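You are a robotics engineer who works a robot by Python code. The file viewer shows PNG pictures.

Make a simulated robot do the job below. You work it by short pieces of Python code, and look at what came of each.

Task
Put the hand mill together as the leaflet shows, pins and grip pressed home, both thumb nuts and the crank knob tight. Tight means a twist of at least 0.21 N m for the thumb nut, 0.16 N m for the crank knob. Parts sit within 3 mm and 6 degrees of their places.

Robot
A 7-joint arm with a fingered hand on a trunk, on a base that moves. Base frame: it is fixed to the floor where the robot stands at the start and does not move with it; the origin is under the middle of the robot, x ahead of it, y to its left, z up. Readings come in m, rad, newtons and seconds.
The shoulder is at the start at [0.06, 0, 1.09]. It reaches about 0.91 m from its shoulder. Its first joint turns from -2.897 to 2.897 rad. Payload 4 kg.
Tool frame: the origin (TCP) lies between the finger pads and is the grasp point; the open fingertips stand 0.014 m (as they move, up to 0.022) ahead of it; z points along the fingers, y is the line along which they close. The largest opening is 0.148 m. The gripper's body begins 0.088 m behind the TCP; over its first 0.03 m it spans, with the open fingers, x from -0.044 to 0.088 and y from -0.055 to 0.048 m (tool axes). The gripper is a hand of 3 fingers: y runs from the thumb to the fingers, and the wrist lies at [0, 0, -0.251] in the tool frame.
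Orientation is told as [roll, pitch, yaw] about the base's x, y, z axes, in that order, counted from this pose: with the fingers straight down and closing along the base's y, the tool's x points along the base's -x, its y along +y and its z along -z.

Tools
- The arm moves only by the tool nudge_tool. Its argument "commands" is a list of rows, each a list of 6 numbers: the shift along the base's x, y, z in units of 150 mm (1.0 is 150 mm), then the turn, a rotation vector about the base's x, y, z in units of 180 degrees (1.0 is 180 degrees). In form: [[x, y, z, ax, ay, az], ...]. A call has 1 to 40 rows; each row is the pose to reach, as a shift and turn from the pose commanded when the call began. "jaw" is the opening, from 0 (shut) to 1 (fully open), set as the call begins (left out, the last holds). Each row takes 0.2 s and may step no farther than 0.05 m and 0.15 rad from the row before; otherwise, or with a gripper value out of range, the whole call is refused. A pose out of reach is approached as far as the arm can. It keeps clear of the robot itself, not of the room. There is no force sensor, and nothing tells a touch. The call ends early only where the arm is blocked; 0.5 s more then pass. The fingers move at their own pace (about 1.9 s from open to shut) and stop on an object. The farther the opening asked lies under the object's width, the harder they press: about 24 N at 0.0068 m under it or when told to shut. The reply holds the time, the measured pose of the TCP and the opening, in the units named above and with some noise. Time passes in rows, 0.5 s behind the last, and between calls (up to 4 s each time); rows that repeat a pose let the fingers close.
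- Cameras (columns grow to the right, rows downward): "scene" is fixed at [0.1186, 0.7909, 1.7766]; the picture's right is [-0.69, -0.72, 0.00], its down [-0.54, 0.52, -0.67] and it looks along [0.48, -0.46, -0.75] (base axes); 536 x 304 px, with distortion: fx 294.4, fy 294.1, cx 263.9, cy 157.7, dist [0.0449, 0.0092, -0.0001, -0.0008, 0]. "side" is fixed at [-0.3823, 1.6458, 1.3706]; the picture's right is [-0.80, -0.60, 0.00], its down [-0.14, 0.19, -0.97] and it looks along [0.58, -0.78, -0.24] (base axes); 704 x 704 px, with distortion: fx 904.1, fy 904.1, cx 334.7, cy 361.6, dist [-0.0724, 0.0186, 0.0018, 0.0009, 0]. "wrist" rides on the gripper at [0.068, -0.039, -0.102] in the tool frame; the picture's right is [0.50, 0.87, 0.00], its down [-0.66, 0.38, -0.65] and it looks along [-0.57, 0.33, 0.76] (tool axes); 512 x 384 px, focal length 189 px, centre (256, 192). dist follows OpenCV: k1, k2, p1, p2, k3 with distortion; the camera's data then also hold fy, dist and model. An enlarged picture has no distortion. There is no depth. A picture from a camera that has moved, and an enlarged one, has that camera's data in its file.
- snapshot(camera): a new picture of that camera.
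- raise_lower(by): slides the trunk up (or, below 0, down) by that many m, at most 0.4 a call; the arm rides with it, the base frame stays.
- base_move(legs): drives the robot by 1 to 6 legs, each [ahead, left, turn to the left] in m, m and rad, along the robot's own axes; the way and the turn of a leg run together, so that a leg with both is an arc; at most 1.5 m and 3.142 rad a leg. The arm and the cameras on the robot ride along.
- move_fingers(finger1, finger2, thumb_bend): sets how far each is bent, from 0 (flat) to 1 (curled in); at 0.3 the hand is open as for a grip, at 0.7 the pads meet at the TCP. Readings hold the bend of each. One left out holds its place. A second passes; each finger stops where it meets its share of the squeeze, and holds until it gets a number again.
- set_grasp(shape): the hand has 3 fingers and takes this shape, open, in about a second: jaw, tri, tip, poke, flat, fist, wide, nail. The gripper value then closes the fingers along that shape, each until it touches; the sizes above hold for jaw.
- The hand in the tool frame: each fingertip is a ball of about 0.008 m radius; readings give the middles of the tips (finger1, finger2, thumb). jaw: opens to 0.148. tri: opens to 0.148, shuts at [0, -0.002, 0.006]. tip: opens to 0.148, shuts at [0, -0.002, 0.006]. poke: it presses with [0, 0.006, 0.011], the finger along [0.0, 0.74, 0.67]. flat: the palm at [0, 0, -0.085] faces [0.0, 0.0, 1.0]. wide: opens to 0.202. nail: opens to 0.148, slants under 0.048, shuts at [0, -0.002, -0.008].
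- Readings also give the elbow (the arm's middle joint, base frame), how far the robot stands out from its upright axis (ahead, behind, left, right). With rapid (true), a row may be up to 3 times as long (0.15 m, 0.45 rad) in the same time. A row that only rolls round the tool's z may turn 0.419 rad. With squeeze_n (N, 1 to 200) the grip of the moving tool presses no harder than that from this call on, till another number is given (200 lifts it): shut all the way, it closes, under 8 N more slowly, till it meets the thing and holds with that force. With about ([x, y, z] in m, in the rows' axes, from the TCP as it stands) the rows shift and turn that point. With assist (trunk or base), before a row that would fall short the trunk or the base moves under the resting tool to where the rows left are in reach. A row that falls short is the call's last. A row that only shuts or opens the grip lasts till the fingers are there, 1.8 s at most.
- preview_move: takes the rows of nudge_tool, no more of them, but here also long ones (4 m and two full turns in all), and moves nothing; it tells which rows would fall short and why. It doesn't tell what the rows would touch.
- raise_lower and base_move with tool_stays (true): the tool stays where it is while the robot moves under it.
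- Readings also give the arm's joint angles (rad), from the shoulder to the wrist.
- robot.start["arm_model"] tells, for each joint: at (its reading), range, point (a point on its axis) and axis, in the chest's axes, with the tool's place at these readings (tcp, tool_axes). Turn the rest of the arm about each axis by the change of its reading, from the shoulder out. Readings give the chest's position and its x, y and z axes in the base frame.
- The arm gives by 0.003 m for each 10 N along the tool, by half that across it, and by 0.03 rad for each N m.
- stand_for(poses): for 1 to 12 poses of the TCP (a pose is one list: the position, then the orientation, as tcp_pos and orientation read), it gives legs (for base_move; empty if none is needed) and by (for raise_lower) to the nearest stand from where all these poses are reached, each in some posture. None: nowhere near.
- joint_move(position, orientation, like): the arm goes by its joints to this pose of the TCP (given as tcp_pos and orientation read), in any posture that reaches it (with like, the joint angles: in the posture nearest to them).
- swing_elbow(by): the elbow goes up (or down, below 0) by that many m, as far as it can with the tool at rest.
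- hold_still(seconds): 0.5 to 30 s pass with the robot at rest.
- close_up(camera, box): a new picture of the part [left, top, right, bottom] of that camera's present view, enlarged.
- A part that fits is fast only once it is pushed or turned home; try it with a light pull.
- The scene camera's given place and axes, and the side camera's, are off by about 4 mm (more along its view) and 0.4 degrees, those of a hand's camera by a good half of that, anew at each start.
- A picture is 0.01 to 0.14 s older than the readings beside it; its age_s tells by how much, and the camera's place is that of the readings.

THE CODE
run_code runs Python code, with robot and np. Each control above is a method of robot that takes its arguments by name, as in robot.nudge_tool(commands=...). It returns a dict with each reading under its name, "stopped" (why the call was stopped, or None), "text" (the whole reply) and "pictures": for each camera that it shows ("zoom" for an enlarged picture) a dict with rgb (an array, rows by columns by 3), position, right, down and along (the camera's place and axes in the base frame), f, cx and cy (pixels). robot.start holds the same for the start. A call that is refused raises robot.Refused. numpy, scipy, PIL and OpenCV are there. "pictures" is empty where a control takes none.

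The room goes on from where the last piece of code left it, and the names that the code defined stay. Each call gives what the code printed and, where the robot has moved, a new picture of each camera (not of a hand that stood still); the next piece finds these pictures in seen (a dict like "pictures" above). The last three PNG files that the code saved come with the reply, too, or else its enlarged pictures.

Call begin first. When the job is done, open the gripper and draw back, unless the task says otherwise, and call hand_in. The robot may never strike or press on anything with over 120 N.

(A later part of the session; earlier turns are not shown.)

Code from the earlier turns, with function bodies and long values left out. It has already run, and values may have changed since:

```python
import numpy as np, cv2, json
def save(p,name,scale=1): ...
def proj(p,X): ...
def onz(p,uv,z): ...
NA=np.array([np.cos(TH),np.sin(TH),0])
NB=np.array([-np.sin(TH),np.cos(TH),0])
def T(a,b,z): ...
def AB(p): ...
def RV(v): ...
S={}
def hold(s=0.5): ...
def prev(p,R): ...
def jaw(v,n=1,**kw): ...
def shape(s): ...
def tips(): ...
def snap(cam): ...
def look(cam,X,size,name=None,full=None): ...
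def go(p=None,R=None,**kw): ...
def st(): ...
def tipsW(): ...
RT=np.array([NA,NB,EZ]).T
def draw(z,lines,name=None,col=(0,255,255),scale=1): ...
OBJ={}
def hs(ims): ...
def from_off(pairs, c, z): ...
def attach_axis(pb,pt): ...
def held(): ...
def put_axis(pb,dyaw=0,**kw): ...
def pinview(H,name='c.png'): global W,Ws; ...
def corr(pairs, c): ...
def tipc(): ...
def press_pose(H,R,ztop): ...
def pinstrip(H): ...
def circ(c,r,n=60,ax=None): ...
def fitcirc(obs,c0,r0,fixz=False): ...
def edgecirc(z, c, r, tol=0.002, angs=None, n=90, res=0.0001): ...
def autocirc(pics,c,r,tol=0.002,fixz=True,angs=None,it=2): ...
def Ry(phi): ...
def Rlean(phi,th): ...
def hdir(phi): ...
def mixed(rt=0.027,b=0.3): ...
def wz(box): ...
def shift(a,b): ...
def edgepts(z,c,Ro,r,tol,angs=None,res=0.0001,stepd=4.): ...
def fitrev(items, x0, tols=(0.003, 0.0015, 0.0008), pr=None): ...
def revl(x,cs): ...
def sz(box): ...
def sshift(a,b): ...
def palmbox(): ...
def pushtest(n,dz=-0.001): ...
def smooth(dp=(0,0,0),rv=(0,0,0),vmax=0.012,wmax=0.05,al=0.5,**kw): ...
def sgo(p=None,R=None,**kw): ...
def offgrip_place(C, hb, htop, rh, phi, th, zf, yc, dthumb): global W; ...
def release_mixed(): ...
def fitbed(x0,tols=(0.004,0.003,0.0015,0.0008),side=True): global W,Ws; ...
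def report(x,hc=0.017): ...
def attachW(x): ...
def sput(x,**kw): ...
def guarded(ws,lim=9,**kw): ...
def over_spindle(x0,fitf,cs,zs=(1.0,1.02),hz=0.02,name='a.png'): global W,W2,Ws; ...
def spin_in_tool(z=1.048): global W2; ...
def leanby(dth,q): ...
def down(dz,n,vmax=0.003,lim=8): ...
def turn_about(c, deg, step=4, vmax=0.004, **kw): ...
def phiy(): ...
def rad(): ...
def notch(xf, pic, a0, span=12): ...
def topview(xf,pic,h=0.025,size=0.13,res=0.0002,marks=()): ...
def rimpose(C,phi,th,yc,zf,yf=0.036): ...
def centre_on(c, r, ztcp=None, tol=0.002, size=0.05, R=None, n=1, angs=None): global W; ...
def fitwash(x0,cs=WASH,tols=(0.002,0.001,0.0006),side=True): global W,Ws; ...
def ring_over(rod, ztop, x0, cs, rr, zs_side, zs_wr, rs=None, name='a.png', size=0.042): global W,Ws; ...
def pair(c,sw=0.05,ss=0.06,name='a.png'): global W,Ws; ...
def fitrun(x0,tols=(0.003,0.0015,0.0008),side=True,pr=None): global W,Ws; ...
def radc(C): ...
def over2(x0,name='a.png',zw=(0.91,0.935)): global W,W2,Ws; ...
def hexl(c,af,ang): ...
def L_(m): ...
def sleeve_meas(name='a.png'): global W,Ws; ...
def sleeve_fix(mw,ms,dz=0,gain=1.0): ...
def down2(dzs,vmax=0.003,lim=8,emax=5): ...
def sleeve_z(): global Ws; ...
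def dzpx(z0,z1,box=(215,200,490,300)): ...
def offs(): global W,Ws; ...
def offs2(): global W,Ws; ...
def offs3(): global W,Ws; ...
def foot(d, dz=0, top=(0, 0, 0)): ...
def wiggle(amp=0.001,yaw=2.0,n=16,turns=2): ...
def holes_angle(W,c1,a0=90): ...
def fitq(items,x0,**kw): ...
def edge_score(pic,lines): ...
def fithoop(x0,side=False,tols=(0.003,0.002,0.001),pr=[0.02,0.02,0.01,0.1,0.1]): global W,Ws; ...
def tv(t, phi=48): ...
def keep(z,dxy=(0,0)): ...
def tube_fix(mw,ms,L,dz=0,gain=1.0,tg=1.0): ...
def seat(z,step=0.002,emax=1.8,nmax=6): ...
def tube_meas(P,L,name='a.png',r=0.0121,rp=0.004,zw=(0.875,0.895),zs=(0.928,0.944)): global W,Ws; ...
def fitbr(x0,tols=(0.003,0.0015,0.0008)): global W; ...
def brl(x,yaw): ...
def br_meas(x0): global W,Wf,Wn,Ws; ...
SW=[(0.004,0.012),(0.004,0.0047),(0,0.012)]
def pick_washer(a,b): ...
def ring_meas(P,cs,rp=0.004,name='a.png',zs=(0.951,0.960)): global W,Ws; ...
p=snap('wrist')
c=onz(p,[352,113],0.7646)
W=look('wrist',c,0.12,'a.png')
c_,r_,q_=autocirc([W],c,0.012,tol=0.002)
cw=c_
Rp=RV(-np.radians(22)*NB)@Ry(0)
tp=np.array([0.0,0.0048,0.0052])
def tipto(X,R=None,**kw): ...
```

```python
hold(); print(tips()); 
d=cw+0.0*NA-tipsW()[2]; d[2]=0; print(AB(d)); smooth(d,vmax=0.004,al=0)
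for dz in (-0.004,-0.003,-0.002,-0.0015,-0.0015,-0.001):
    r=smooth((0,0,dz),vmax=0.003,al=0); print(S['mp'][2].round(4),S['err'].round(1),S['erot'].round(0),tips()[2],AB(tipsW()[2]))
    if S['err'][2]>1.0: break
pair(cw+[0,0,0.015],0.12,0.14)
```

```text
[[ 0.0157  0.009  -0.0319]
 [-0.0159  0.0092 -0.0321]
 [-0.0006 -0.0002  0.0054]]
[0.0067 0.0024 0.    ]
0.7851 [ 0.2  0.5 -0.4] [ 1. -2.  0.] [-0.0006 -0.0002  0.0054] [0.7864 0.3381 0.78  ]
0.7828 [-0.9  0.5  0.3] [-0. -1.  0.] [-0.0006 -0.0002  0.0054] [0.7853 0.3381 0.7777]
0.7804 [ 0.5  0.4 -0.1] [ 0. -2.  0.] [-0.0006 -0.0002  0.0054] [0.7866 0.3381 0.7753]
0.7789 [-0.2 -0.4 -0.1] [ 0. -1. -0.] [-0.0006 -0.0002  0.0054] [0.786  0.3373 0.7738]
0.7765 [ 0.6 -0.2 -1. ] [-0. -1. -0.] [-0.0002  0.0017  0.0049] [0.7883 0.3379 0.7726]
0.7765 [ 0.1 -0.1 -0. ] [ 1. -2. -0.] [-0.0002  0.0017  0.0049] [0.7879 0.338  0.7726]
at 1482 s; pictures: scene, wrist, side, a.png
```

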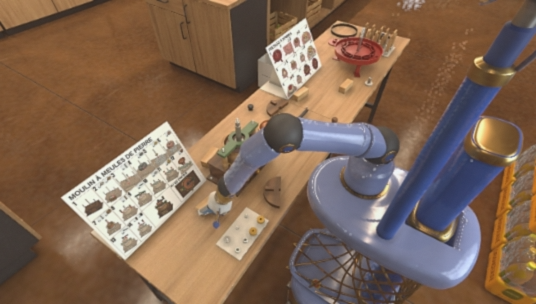

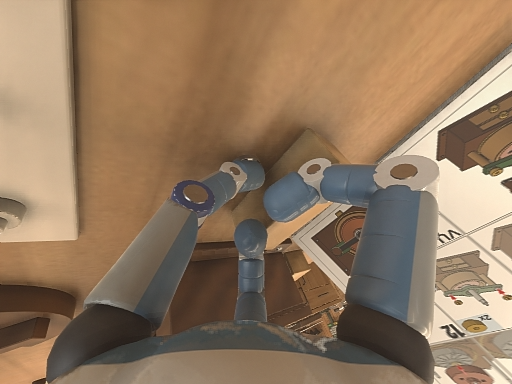

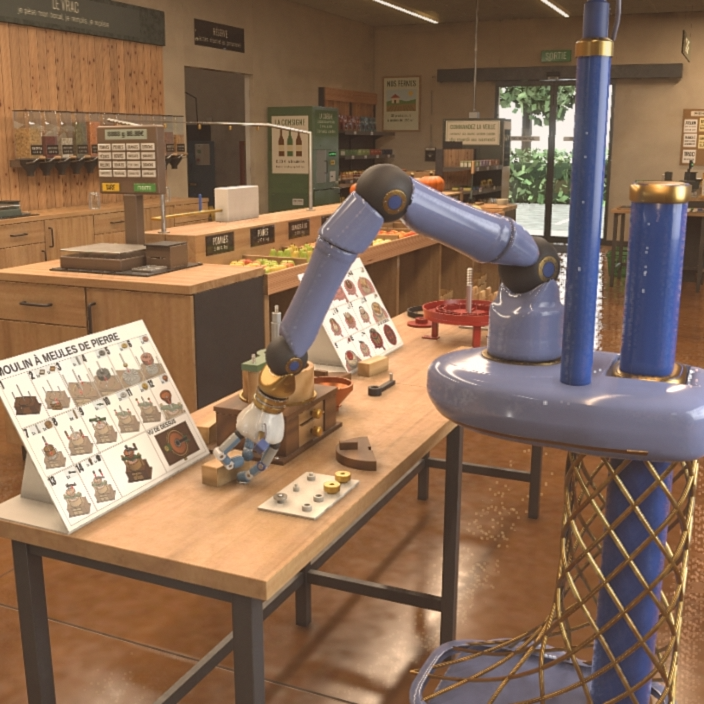

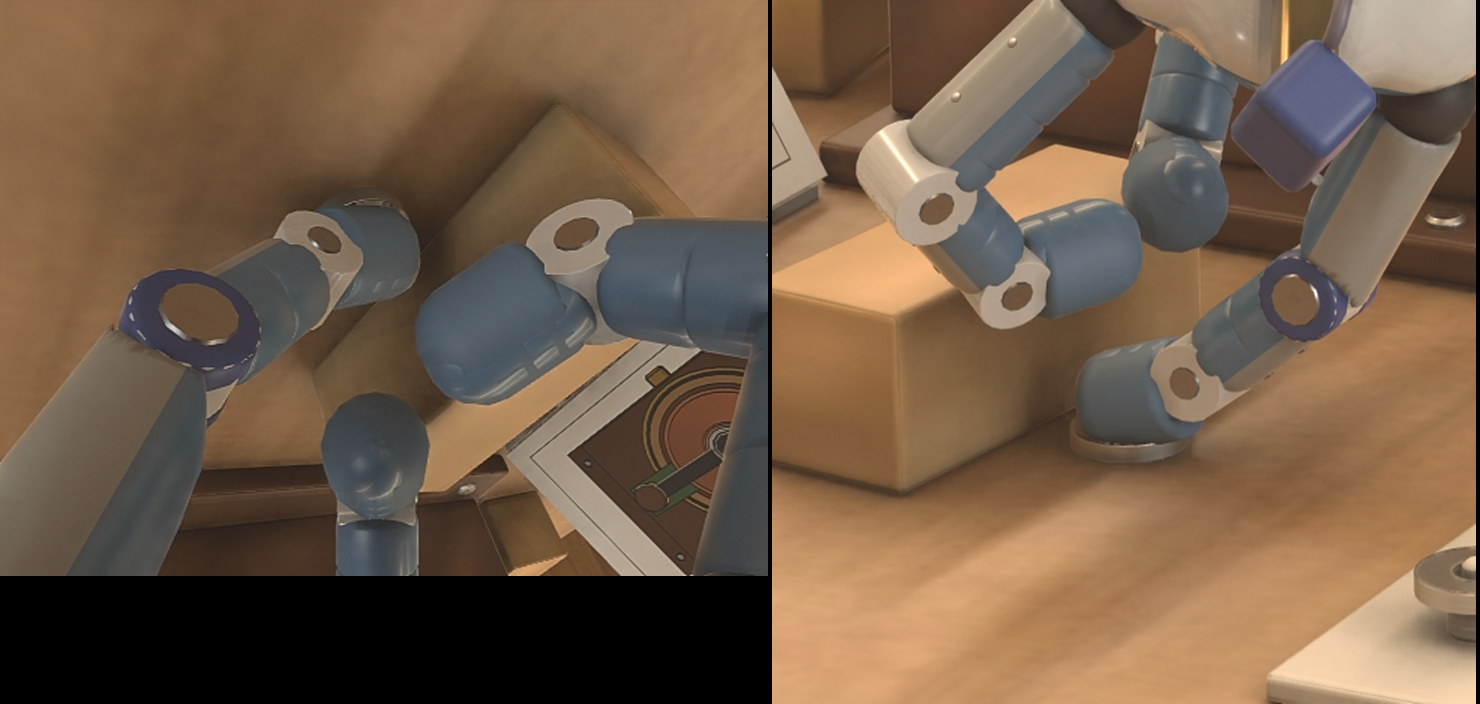

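```python
smooth((0,0,-0.0007),al=0)
smooth(-0.026*NA,vmax=0.004,al=0); st(); print(tips()[2]); pair(cw-0.026*NA+[0,0,0.015],0.12,0.14)
```

```text
t 1485.9 ab [0.7605 0.338  0.7769] err [ 2.1 -0.2  1.1] [ 4. -5.  1.] yaw -1.57 w 0.0 q [-1.0, 1.026, -0.337, 1.841, -0.072, 0.037, 0.935]
[0.     0.0013 0.0058]
at 1486 s; pictures: scene, wrist, side, a.png
```

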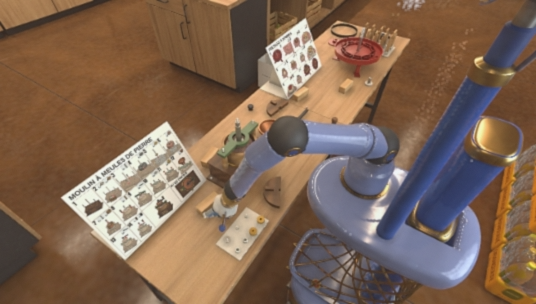

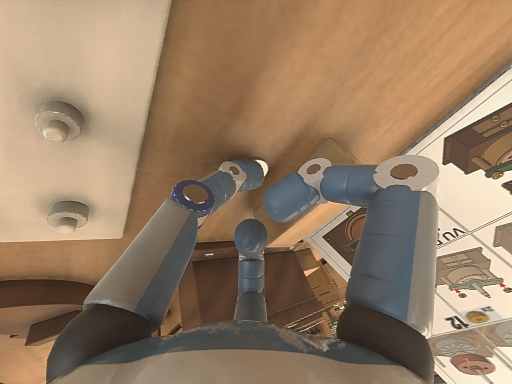

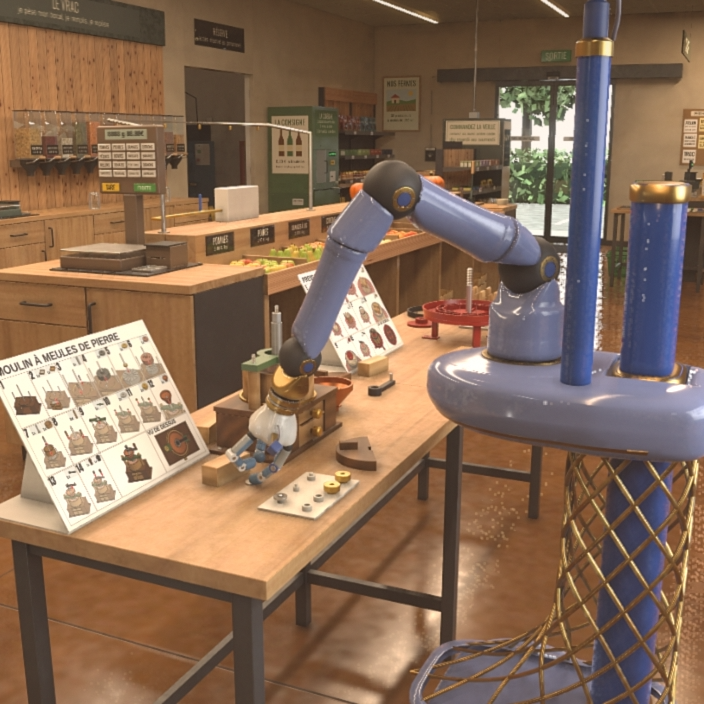

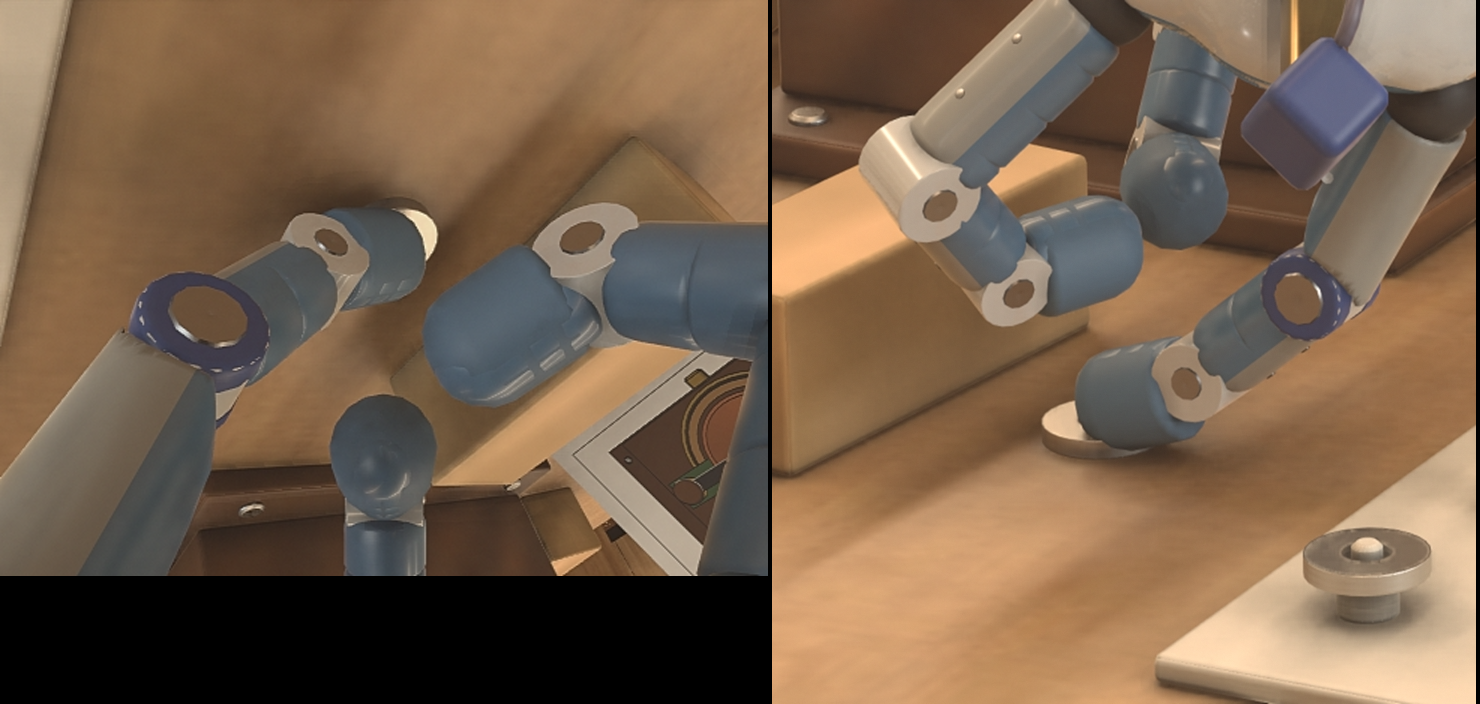

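```python
smooth(0.04*NB-0.003*NA,vmax=0.005,al=0); st(); print(tips()[2]); pair(tipsW()[2]+[0,0,0.005],0.12,0.14)
```

```text
t 1488.7 ab [0.7557 0.3767 0.7785] err [ 0.4 -1.5  2.7] [ 1. -3. -0.] yaw -1.571 w 0.0 q [-1.065, 1.058, -0.347, 1.738, -0.038, 0.129, 0.969]
[ 0.0002 -0.0002  0.0068]
at 1489 s; pictures: scene, wrist, side, a.png
```

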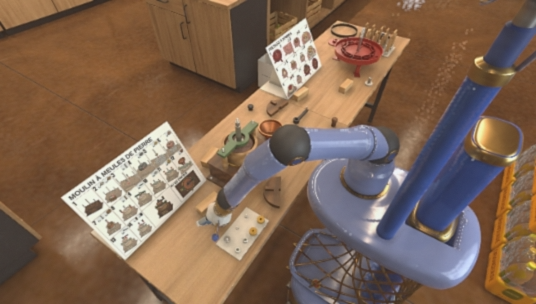

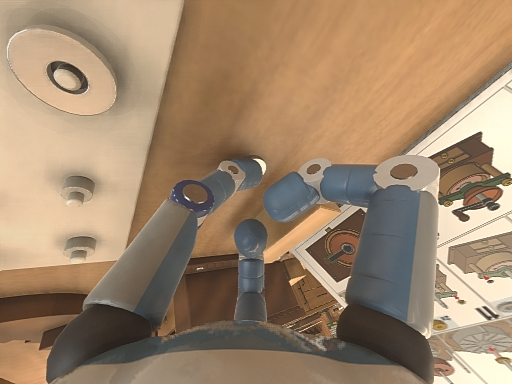

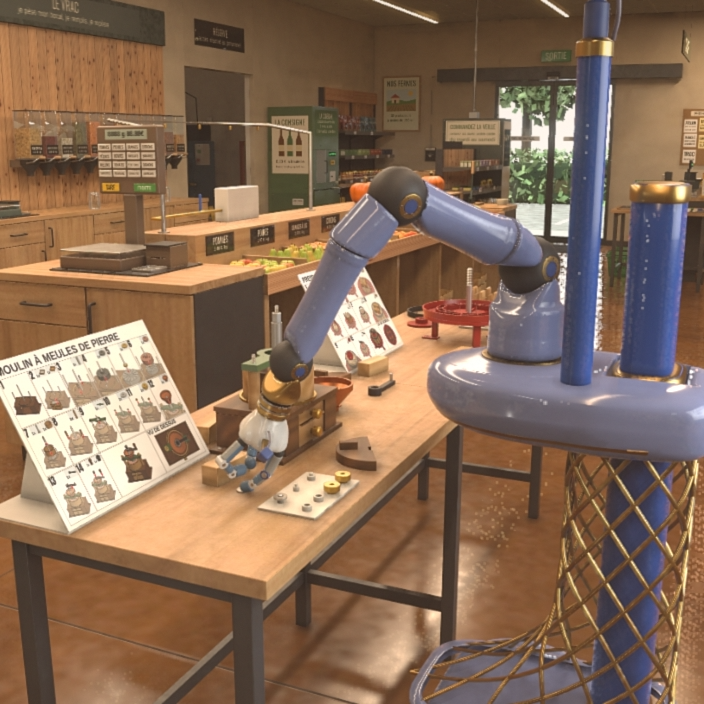

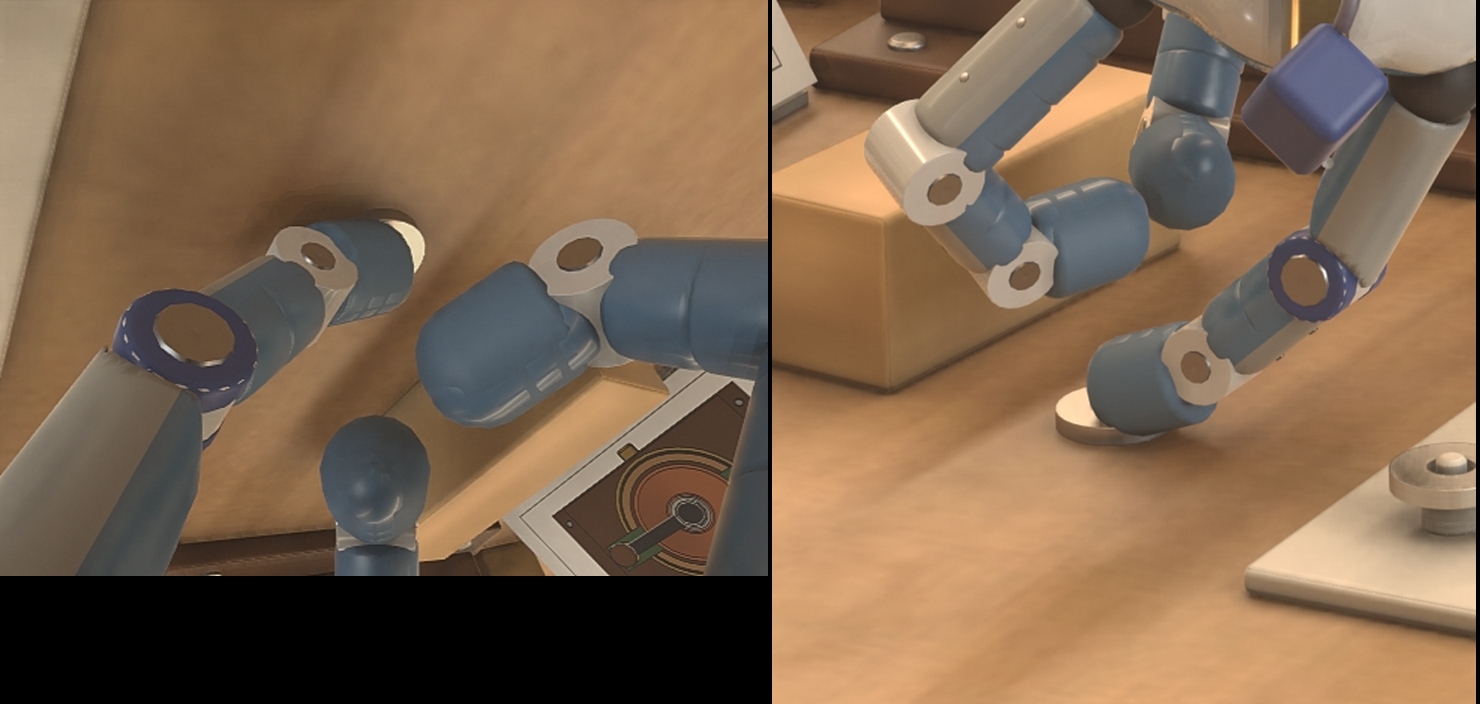

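```python
smooth(0.04*NB,vmax=0.005,al=0); st(); print(tips()[2]); c=tipsW()[2]+0.005*NA; c[2]=0.7646
smooth((0,0,0.012),vmax=0.004,al=0.7); smooth((0,0,0.07),vmax=0.015,al=0.7)
go(c+[0,0,0.11],Ry(0)); shape('nail'); jaw(0.034/0.148,squeeze_n=200); go(c+[0,0,0.11],Ry(90)); go(c+[0,0,0.05],Ry(90)); st()
W=look('wrist',c,0.12,'a.png')
```

```text
t 1491.6 ab [0.7554 0.4178 0.777 ] err [ 0.1 -0.4  1.2] [ 1. -3.  1.] yaw -1.57 w 0.0 q [-1.112, 1.107, -0.354, 1.607, -0.012, 0.23, 1.0]
[-0.0004  0.0001  0.0057]
t 1504.0 ab [0.765  0.4162 0.8133] err [ 2.3 -1.3 -1.3] [ 3.  5. -2.] yaw -0.002 w 0.0345 q [-0.538, 1.11, 0.29, 1.297, -0.361, 0.787, -0.632]
at 1504 s; pictures: scene, wrist, side, a.png
```

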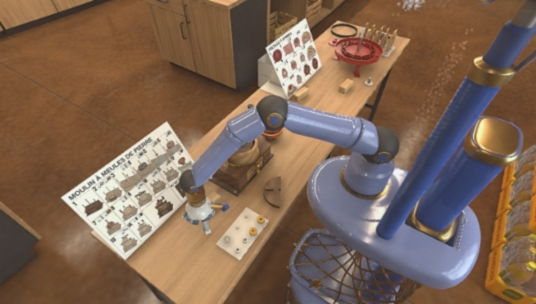

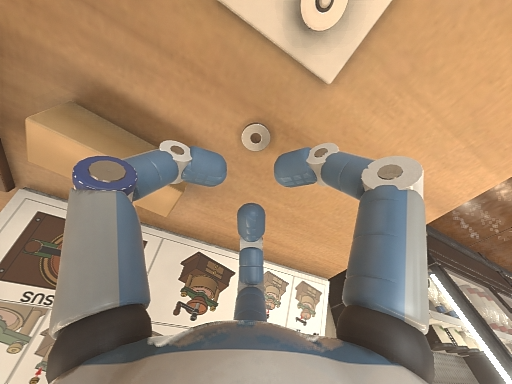

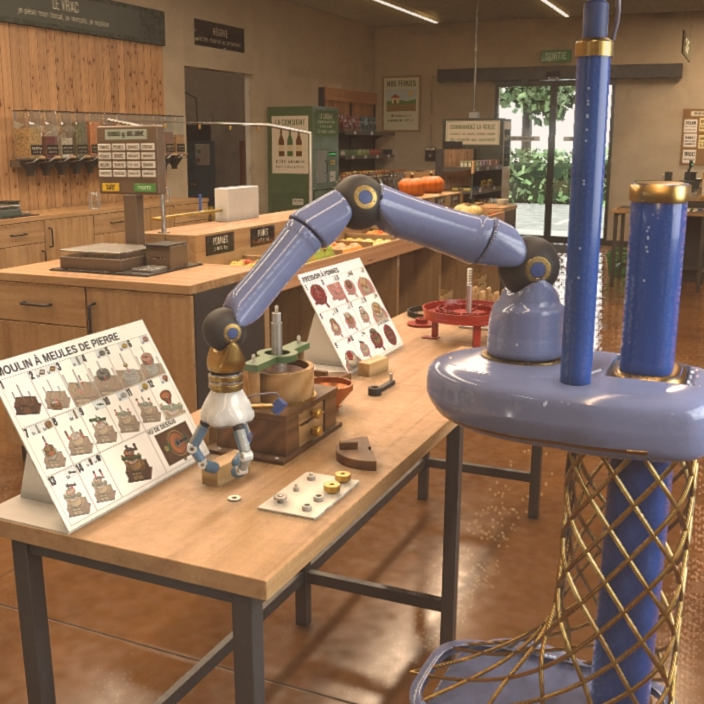

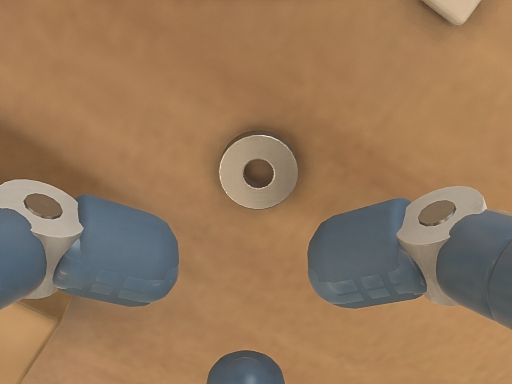

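```python
c=onz(W,[258,173],0.7646); c=centre_on(c,0.012,0.785,size=0.05); c=centre_on(c,0.012,0.770,size=0.05,tol=0.0015); cw=c
def touch_table(z=0.7632):
    smooth((0,0,0.766-S['cp'][2]),vmax=0.003,al=0)
    for dz in (-0.0015,-0.001,-0.001,-0.001):
        r=smooth((0,0,dz),vmax=0.003,al=0); print(S['mp'][2].round(4),S['cp'][2].round(4),S['err'].round(1),S['erot'].round(0))
        if S['err'][2]>1.2 or S['cp'][2]<z: break
touch_table()
W=look('wrist',cw,0.05); c_,r_,q_=autocirc([W],cw,0.012,tol=0.0015); print('in tool',W['mR'].T@(c_-W['mp']),r_)
jaw(0,squeeze_n=5); hold(); print(tips().ravel(),S['grip_width'])
smooth((0,0,0.007),vmax=0.003,al=0)
ims=[];ims2=[]
for k in range(4):
    W=look('wrist',S['mp'],0.04); Ws=look('side',S['mp'],0.06); ims.append(draw(W,[])); ims2.append(cv2.resize(np.asarray(draw(Ws,[])),(512,512))); print(S['t'],tips().ravel(),S['grip_width'])
    if k<3: hold(6)
save(hs(ims),'a.png'); save(hs(ims2),'b.png')
```

```text
circle [0.7566 0.4152 0.7646] 0.012 1.0 off [-8.1 -1.1  0. ]
circle [0.7564 0.4161 0.7646] 0.012 1.0 off [1.7 0.2 0. ]
0.7648 0.7645 [-0.8  0.7  0.3] [ 2. -1. -1.]
0.7648 0.7635 [-1.9  0.1  1.3] [ 1. -0. -2.]
in tool [-0.0007 -0.0001  0.0002] 0.011983050015240006
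[ 0.0061  0.0029 -0.0068 -0.0069  0.0028 -0.007  -0.0003 -0.0078 -0.0079] 0.0
1512.3 [ 0.0061  0.0029 -0.0068 -0.0069  0.0028 -0.007  -0.0003 -0.0078 -0.0079] 0.0
1518.3 [ 0.0061  0.0029 -0.0068 -0.0069  0.0028 -0.007  -0.0003 -0.0078 -0.0079] 0.0
1524.3 [ 0.0061  0.0029 -0.0068 -0.0069  0.0028 -0.007  -0.0003 -0.0078 -0.0079] 0.0
1530.3 [ 0.0061  0.0029 -0.0068 -0.0069  0.0028 -0.007  -0.0003 -0.0078 -0.0079] 0.0
at 1530 s; pictures: scene, wrist, side
```

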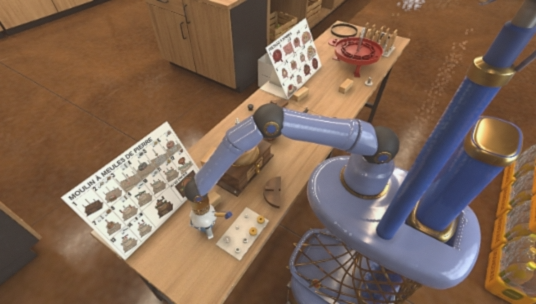

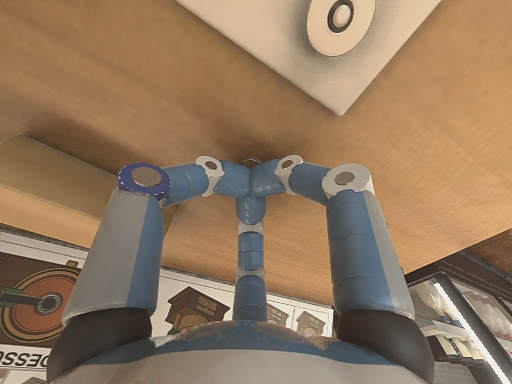

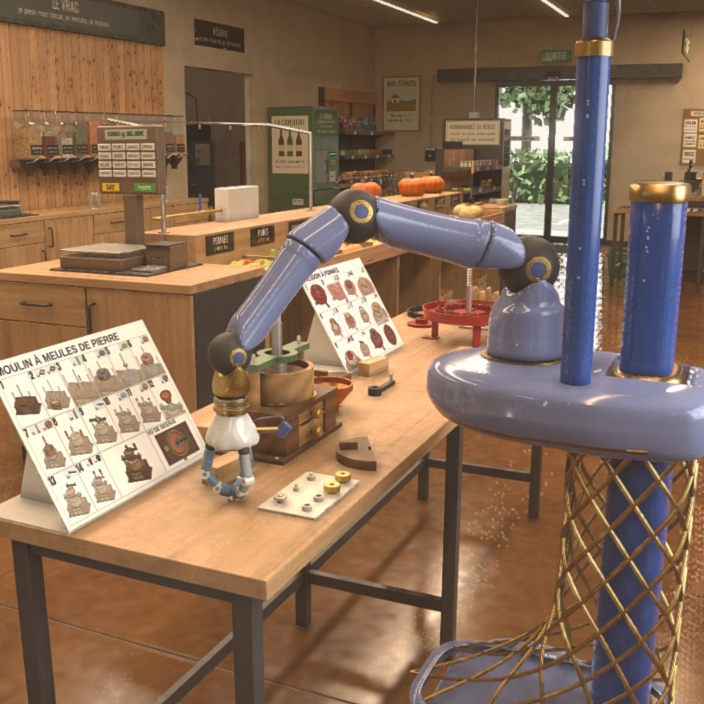

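```python
jaw(0.034/0.148,squeeze_n=200); hold()
W=look('wrist',cw,0.05); c=centre_on(cw,0.012,0.767,size=0.05,tol=0.003); cw=c
ims=[]
for k in range(8):
    r=smooth((0,0,-0.001),vmax=0.003,al=0); 
    W=look('wrist',cw,0.05); c_,r_,q_=autocirc([W],cw,0.012,tol=0.0015)
    print(S['mp'][2].round(4),S['cp'][2].round(4),S['err'].round(1),S['erot'].round(0),tips()[:,2],AB(c_),proj(snap('wrist'),c_)[0].round(2))
    if S['err'][2]>3: break
pair(cw,0.07,0.1)
```

```text
circle [0.7567 0.4159 0.7646] 0.012 1.0 off [ 0.5 -0.7  0. ]
0.7652 0.7643 [-1.4  1.5  0.9] [ 1.  0. -1.] [-0.0078 -0.0086 -0.0082] [0.757  0.4165 0.7646] [251.28 180.3 ]
0.7652 0.7633 [-1.3  1.6  1.9] [ 1.  0. -1.] [-0.0078 -0.0086 -0.0082] [0.757  0.4165 0.7646] [251.24 180.21]
0.7629 0.7623 [-0.2  1.4  0.6] [ 1. -1. -1.] [-0.0078 -0.0086 -0.0082] [0.7569 0.4167 0.7646] [252.62 181.31]
0.7619 0.7613 [-0.8 -0.2  0.6] [ 1. -1. -1.] [-0.0078 -0.0086 -0.0082] [0.7568 0.4153 0.7646] [252.52 182.82]
0.7616 0.7603 [-1.5  0.4  1.3] [ 2.  0. -1.] [-0.0078 -0.0086 -0.0082] [0.7566 0.4161 0.7646] [252.37 183.81]
0.7601 0.7593 [-1.9  0.4  0.8] [ 0. -0. -2.] [-0.0078 -0.0086 -0.0082] [0.7557 0.4158 0.7646] [252.27 184.6 ]
0.7596 0.7583 [-1.9  0.7  1.3] [ 2. -0. -2.] [-0.0078 -0.008  -0.0082] [0.7557 0.4157 0.7646] [251.86 184.75]
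0.7596 0.7573 [-1.9  0.4  2.3] [ 1. -1. -3.] [-0.0082 -0.008  -0.0082] [0.7556 0.4156 0.7646] [252.1  184.81]
at 1539 s; pictures: scene, wrist, side, a.png
```

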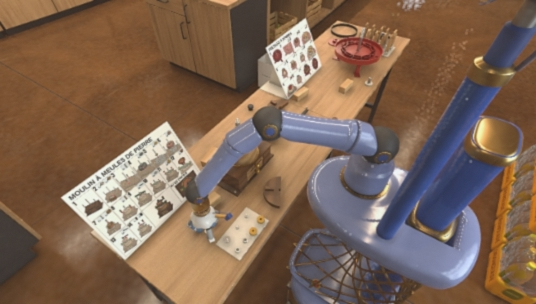

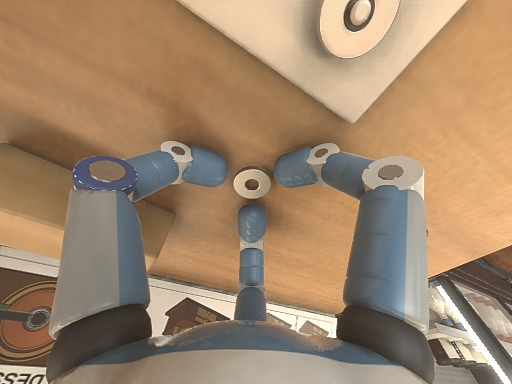

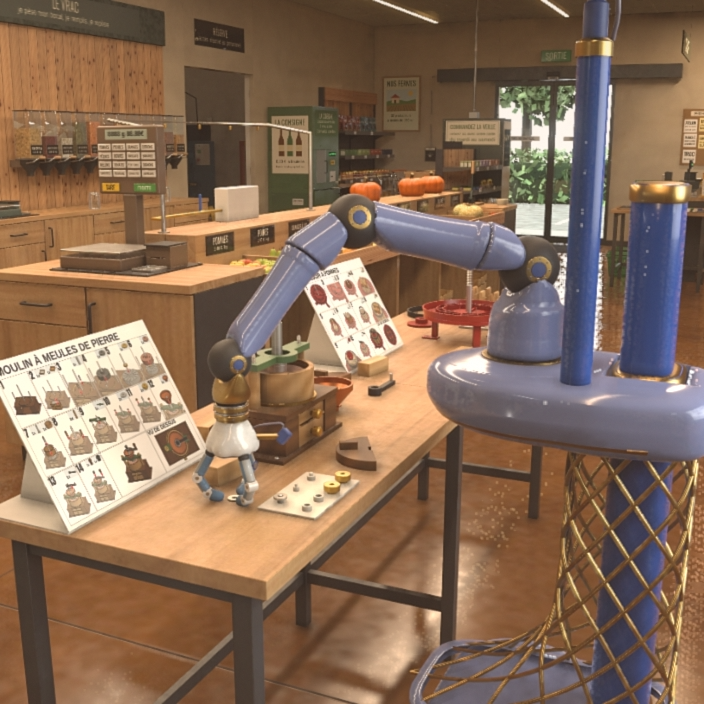

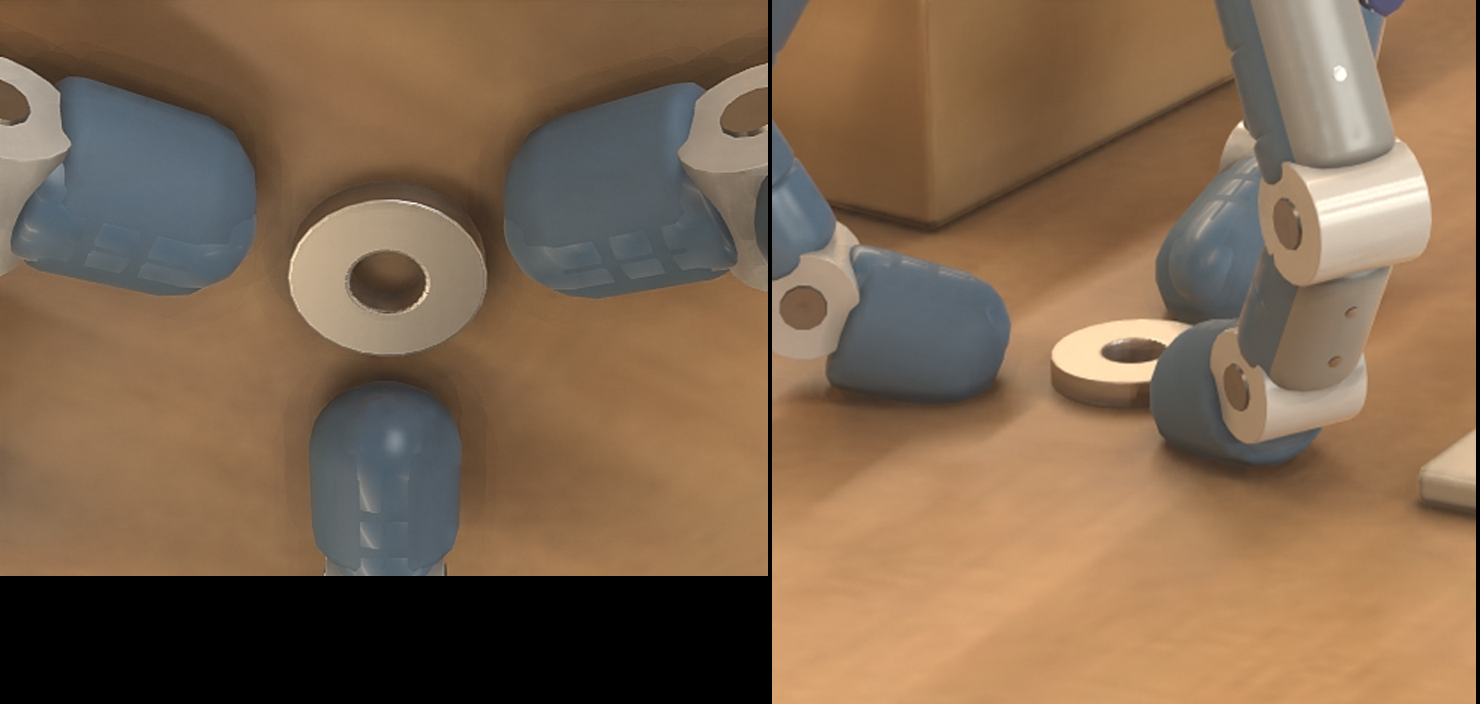

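```python
smooth((0,0,0.0007),al=0)
jaw(0,squeeze_n=5); hold(); print(tips().ravel(),S['grip_width'])
smooth((0,0,0.009),vmax=0.003,al=0)
ims=[];ims2=[]
for k in range(3):
    W=look('wrist',S['mp']+[0,0,0.003],0.04); Ws=look('side',S['mp']+[0,0,0.003],0.06); ims.append(draw(W,[])); ims2.append(cv2.resize(np.asarray(draw(Ws,[])),(512,512))); print(S['t'],tips().ravel(),S['grip_width'])
    if k<2: hold(8)
save(hs(ims),'a.png'); save(hs(ims2),'b.png')
```

```text
[ 0.0153  0.0084 -0.0083 -0.0146  0.0087 -0.0095 -0.0001 -0.0174 -0.0089] 0.0195
1542.4 [ 0.0153  0.0084 -0.0083 -0.0156  0.0088 -0.0085 -0.0001 -0.0174 -0.0089] 0.0192
1550.4 [ 0.0136  0.0076 -0.0093 -0.0149  0.007  -0.0084  0.0003 -0.0178 -0.0083] 0.0184
1558.4 [ 0.0098  0.0047 -0.0102 -0.0104  0.0056 -0.0089  0.0005 -0.0144 -0.0101] 0.0133
at 1559 s; pictures: scene, wrist, side, a.png, b.png
```

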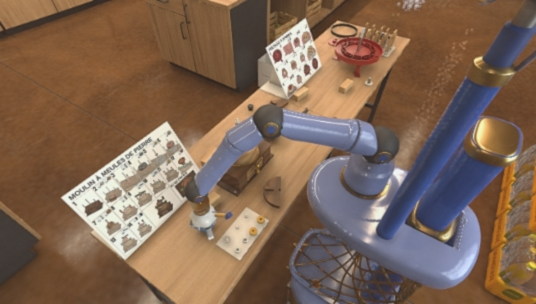

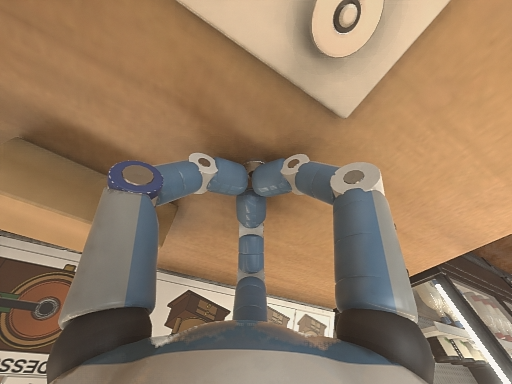

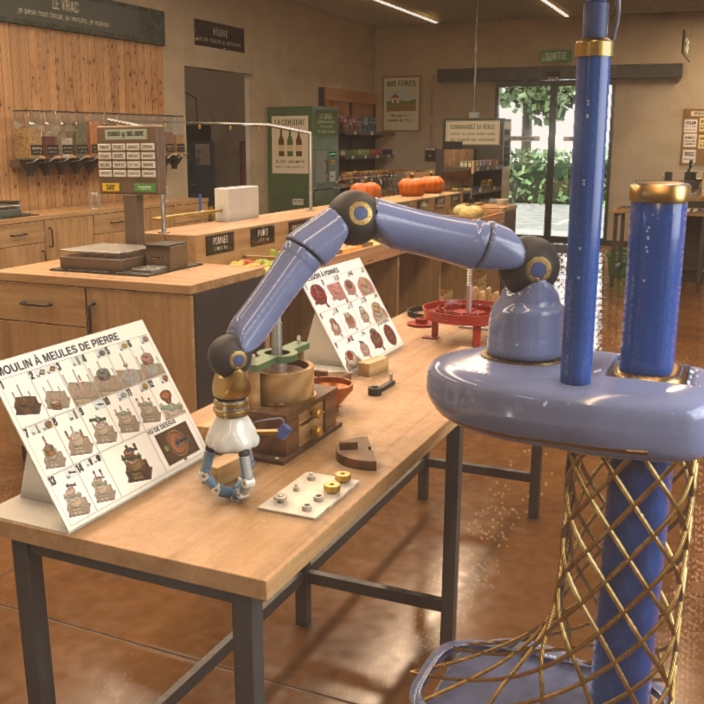

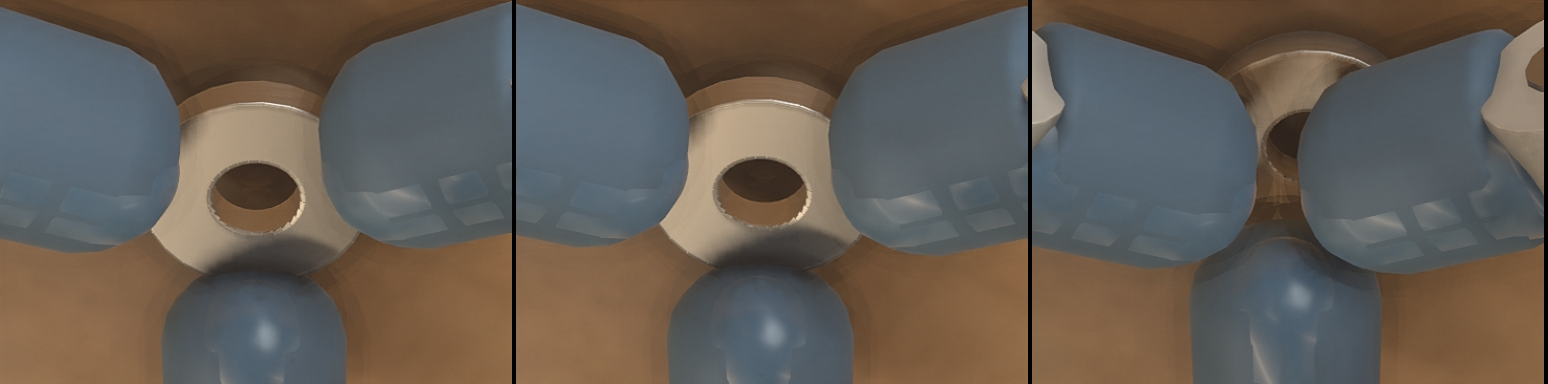

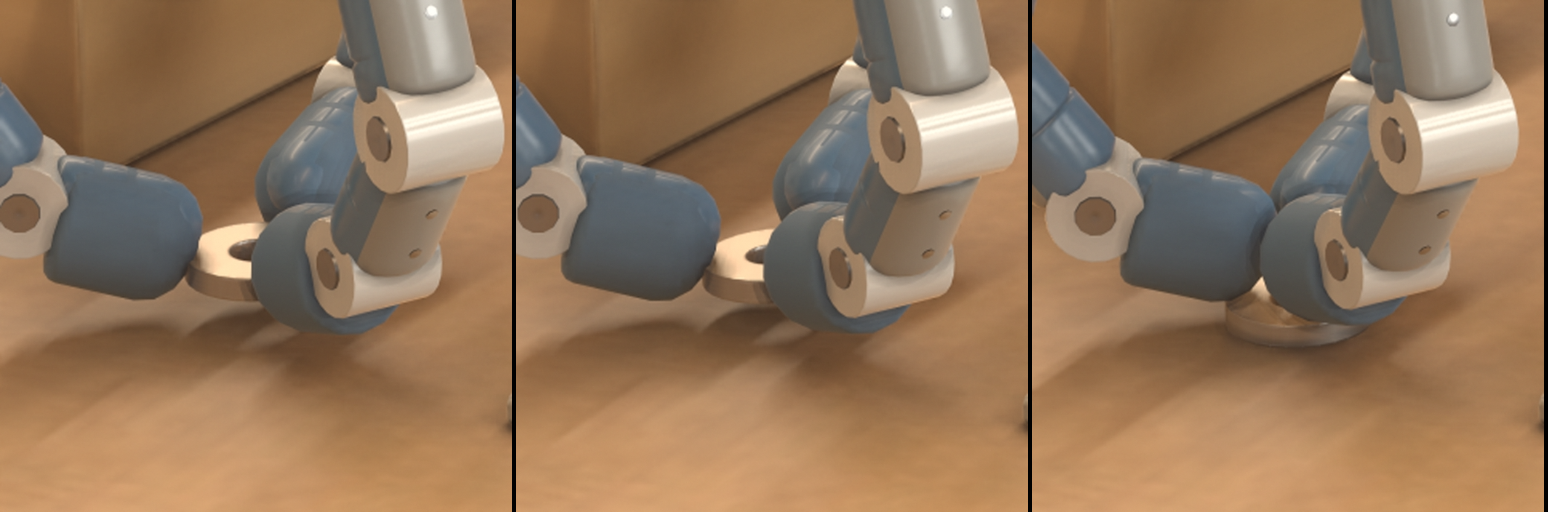

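```python
def nail_pick(c,zc=0.7578,sq=5,sq2=1.5):
    global W,cw
    jaw(0.034/0.148,squeeze_n=200); hold()
    c=centre_on(c,0.012,0.767,size=0.05,tol=0.004); c=centre_on(c,0.012,0.763,size=0.05,tol=0.0015); cw=c
    smooth((0,0,zc-S['cp'][2]),vmax=0.002,al=0); st()
    jaw(0,squeeze_n=sq); print(tips().ravel(),S['grip_width'])
    smooth((0,0,0.003),vmax=0.003,al=0,squeeze_n=sq2); print(tips().ravel(),S['grip_width'])
def watch(n=3,dt=8):
    ims=[];ims2=[]
    for k in range(n):
        W=look('wrist',S['mp']+[0,0,0.003],0.04); Ws=look('side',S['mp']+[0,0,0.003],0.06); ims.append(draw(W,[])); ims2.append(cv2.resize(np.asarray(draw(Ws,[])),(512,512))); print(S['t'],tips().ravel(),S['grip_width'])
        if k<n-1: hold(dt)
    save(hs(ims),'a.png'); save(hs(ims2),'b.png')
smooth((0,0,0.003),al=0)
nail_pick(cw); smooth((0,0,0.007),vmax=0.003,al=0); watch(3,12)
```

```text
circle [0.7542 0.4172 0.7646] 0.0119 1.0 off [-2.9  0.9  0. ]
circle [0.7547 0.4174 0.7646] 0.012 1.0 off [0.2 0.6 0. ]
t 1563.0 ab [0.7549 0.4174 0.7599] err [-0.8  1.   2.1] [ 2. -1. -2.] yaw -0.003 w 0.0344 q [-0.565, 1.21, 0.264, 1.279, -0.379, 0.7, -0.607]
[ 0.0159  0.0087 -0.0081 -0.0167  0.0099 -0.0083 -0.0002 -0.0179 -0.0088] 0.0233
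[ 0.0131  0.0075 -0.0088 -0.0146  0.0094 -0.009  -0.0002 -0.0179 -0.0088] 0.0192
1565.9 [ 0.0131  0.0075 -0.0088 -0.0146  0.0094 -0.009  -0.0002 -0.0179 -0.0088] 0.0192
1577.9 [ 0.0131  0.0075 -0.0088 -0.0146  0.0094 -0.009  -0.0002 -0.0179 -0.0088] 0.0192
1589.9 [ 0.0131  0.0075 -0.0088 -0.0146  0.0094 -0.009  -0.0002 -0.0179 -0.0088] 0.0192
at 1590 s; pictures: scene, wrist, side, a.png, b.png
```

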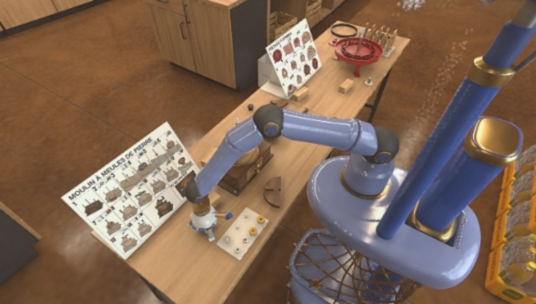

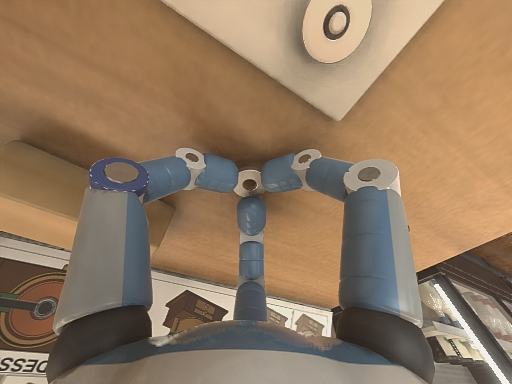

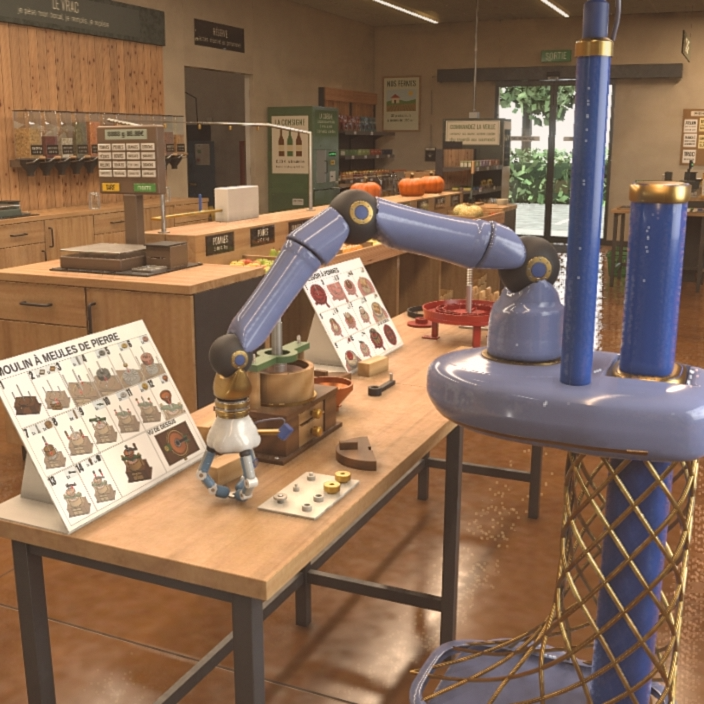

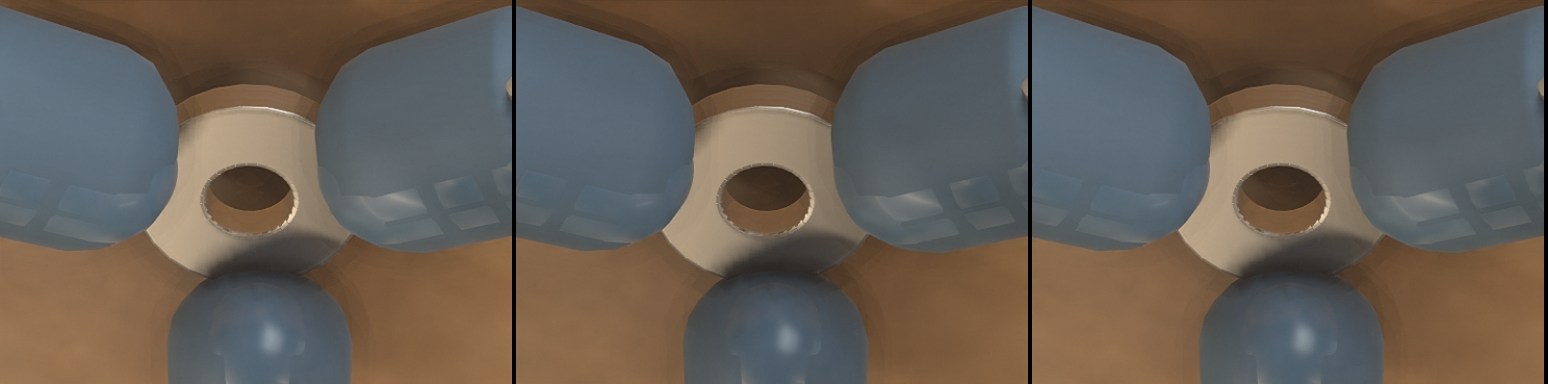

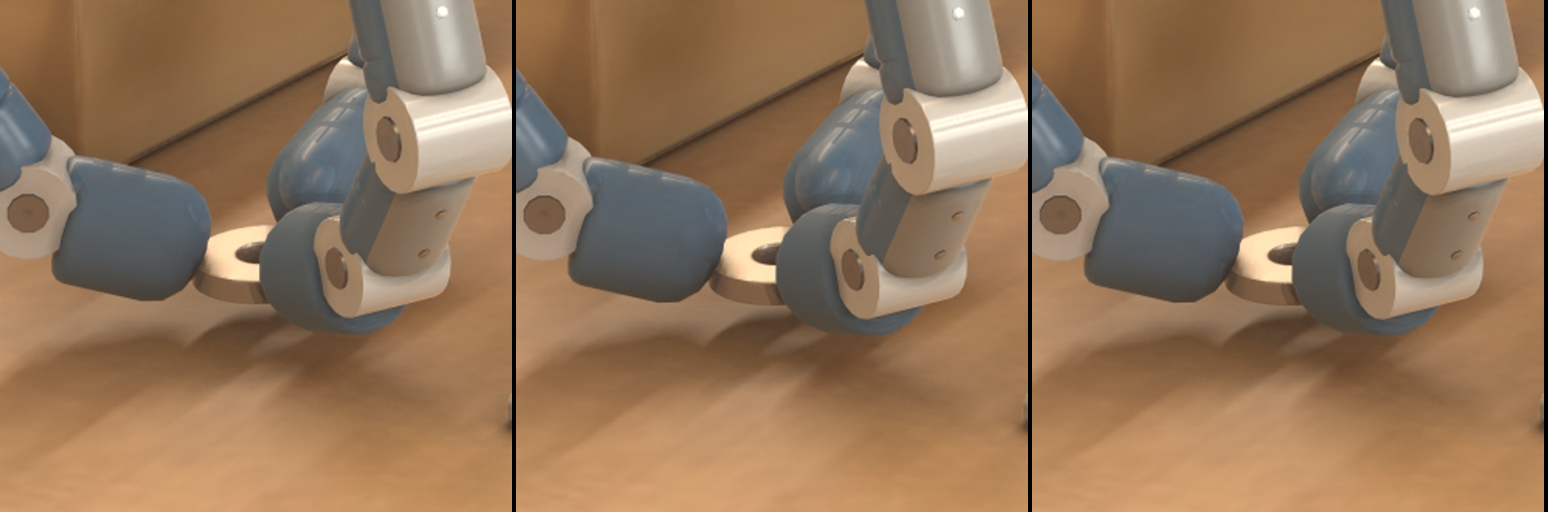

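```python
def held(tag=''):
    global W
    x=fitwash(np.r_[AB(S['mp']+S['mR']@OBJ['p']),0,0],cs=SW,side=False); p=W['mR'].T@(RT@x[:3]-W['mp']); print(tag,'held',(p*1e3).round(2),'w',S['grip_width']); return x,p
OBJ['p']=np.array([0,0,-0.001]); x,p=held()
im0=draw(W,revl(x,SW))
smooth(0.03*NB,vmax=0.012); smooth(-0.03*NB,vmax=0.012); smooth((0,0,0.02),vmax=0.012); smooth((0,0,-0.015),vmax=0.012)
x,p=held(); save(hs([im0,draw(W,revl(x,SW))]),'a.png')
```

```text
fit [0.7553 0.4174 0.7684] tilt deg [0.71 1.27] inl [(90, 0.84), (90, 1.0)]
 held [-0.86 -0.43  0.57] w 0.0192
fit [0.7428 0.4104 0.791 ] tilt deg [-12.5   13.96] inl [(90, 0.84), (90, 0.83)]
 held [ 11.44  -5.95 -16.49] w 0.0001
at 1594 s; pictures: scene, wrist, side, a.png
```

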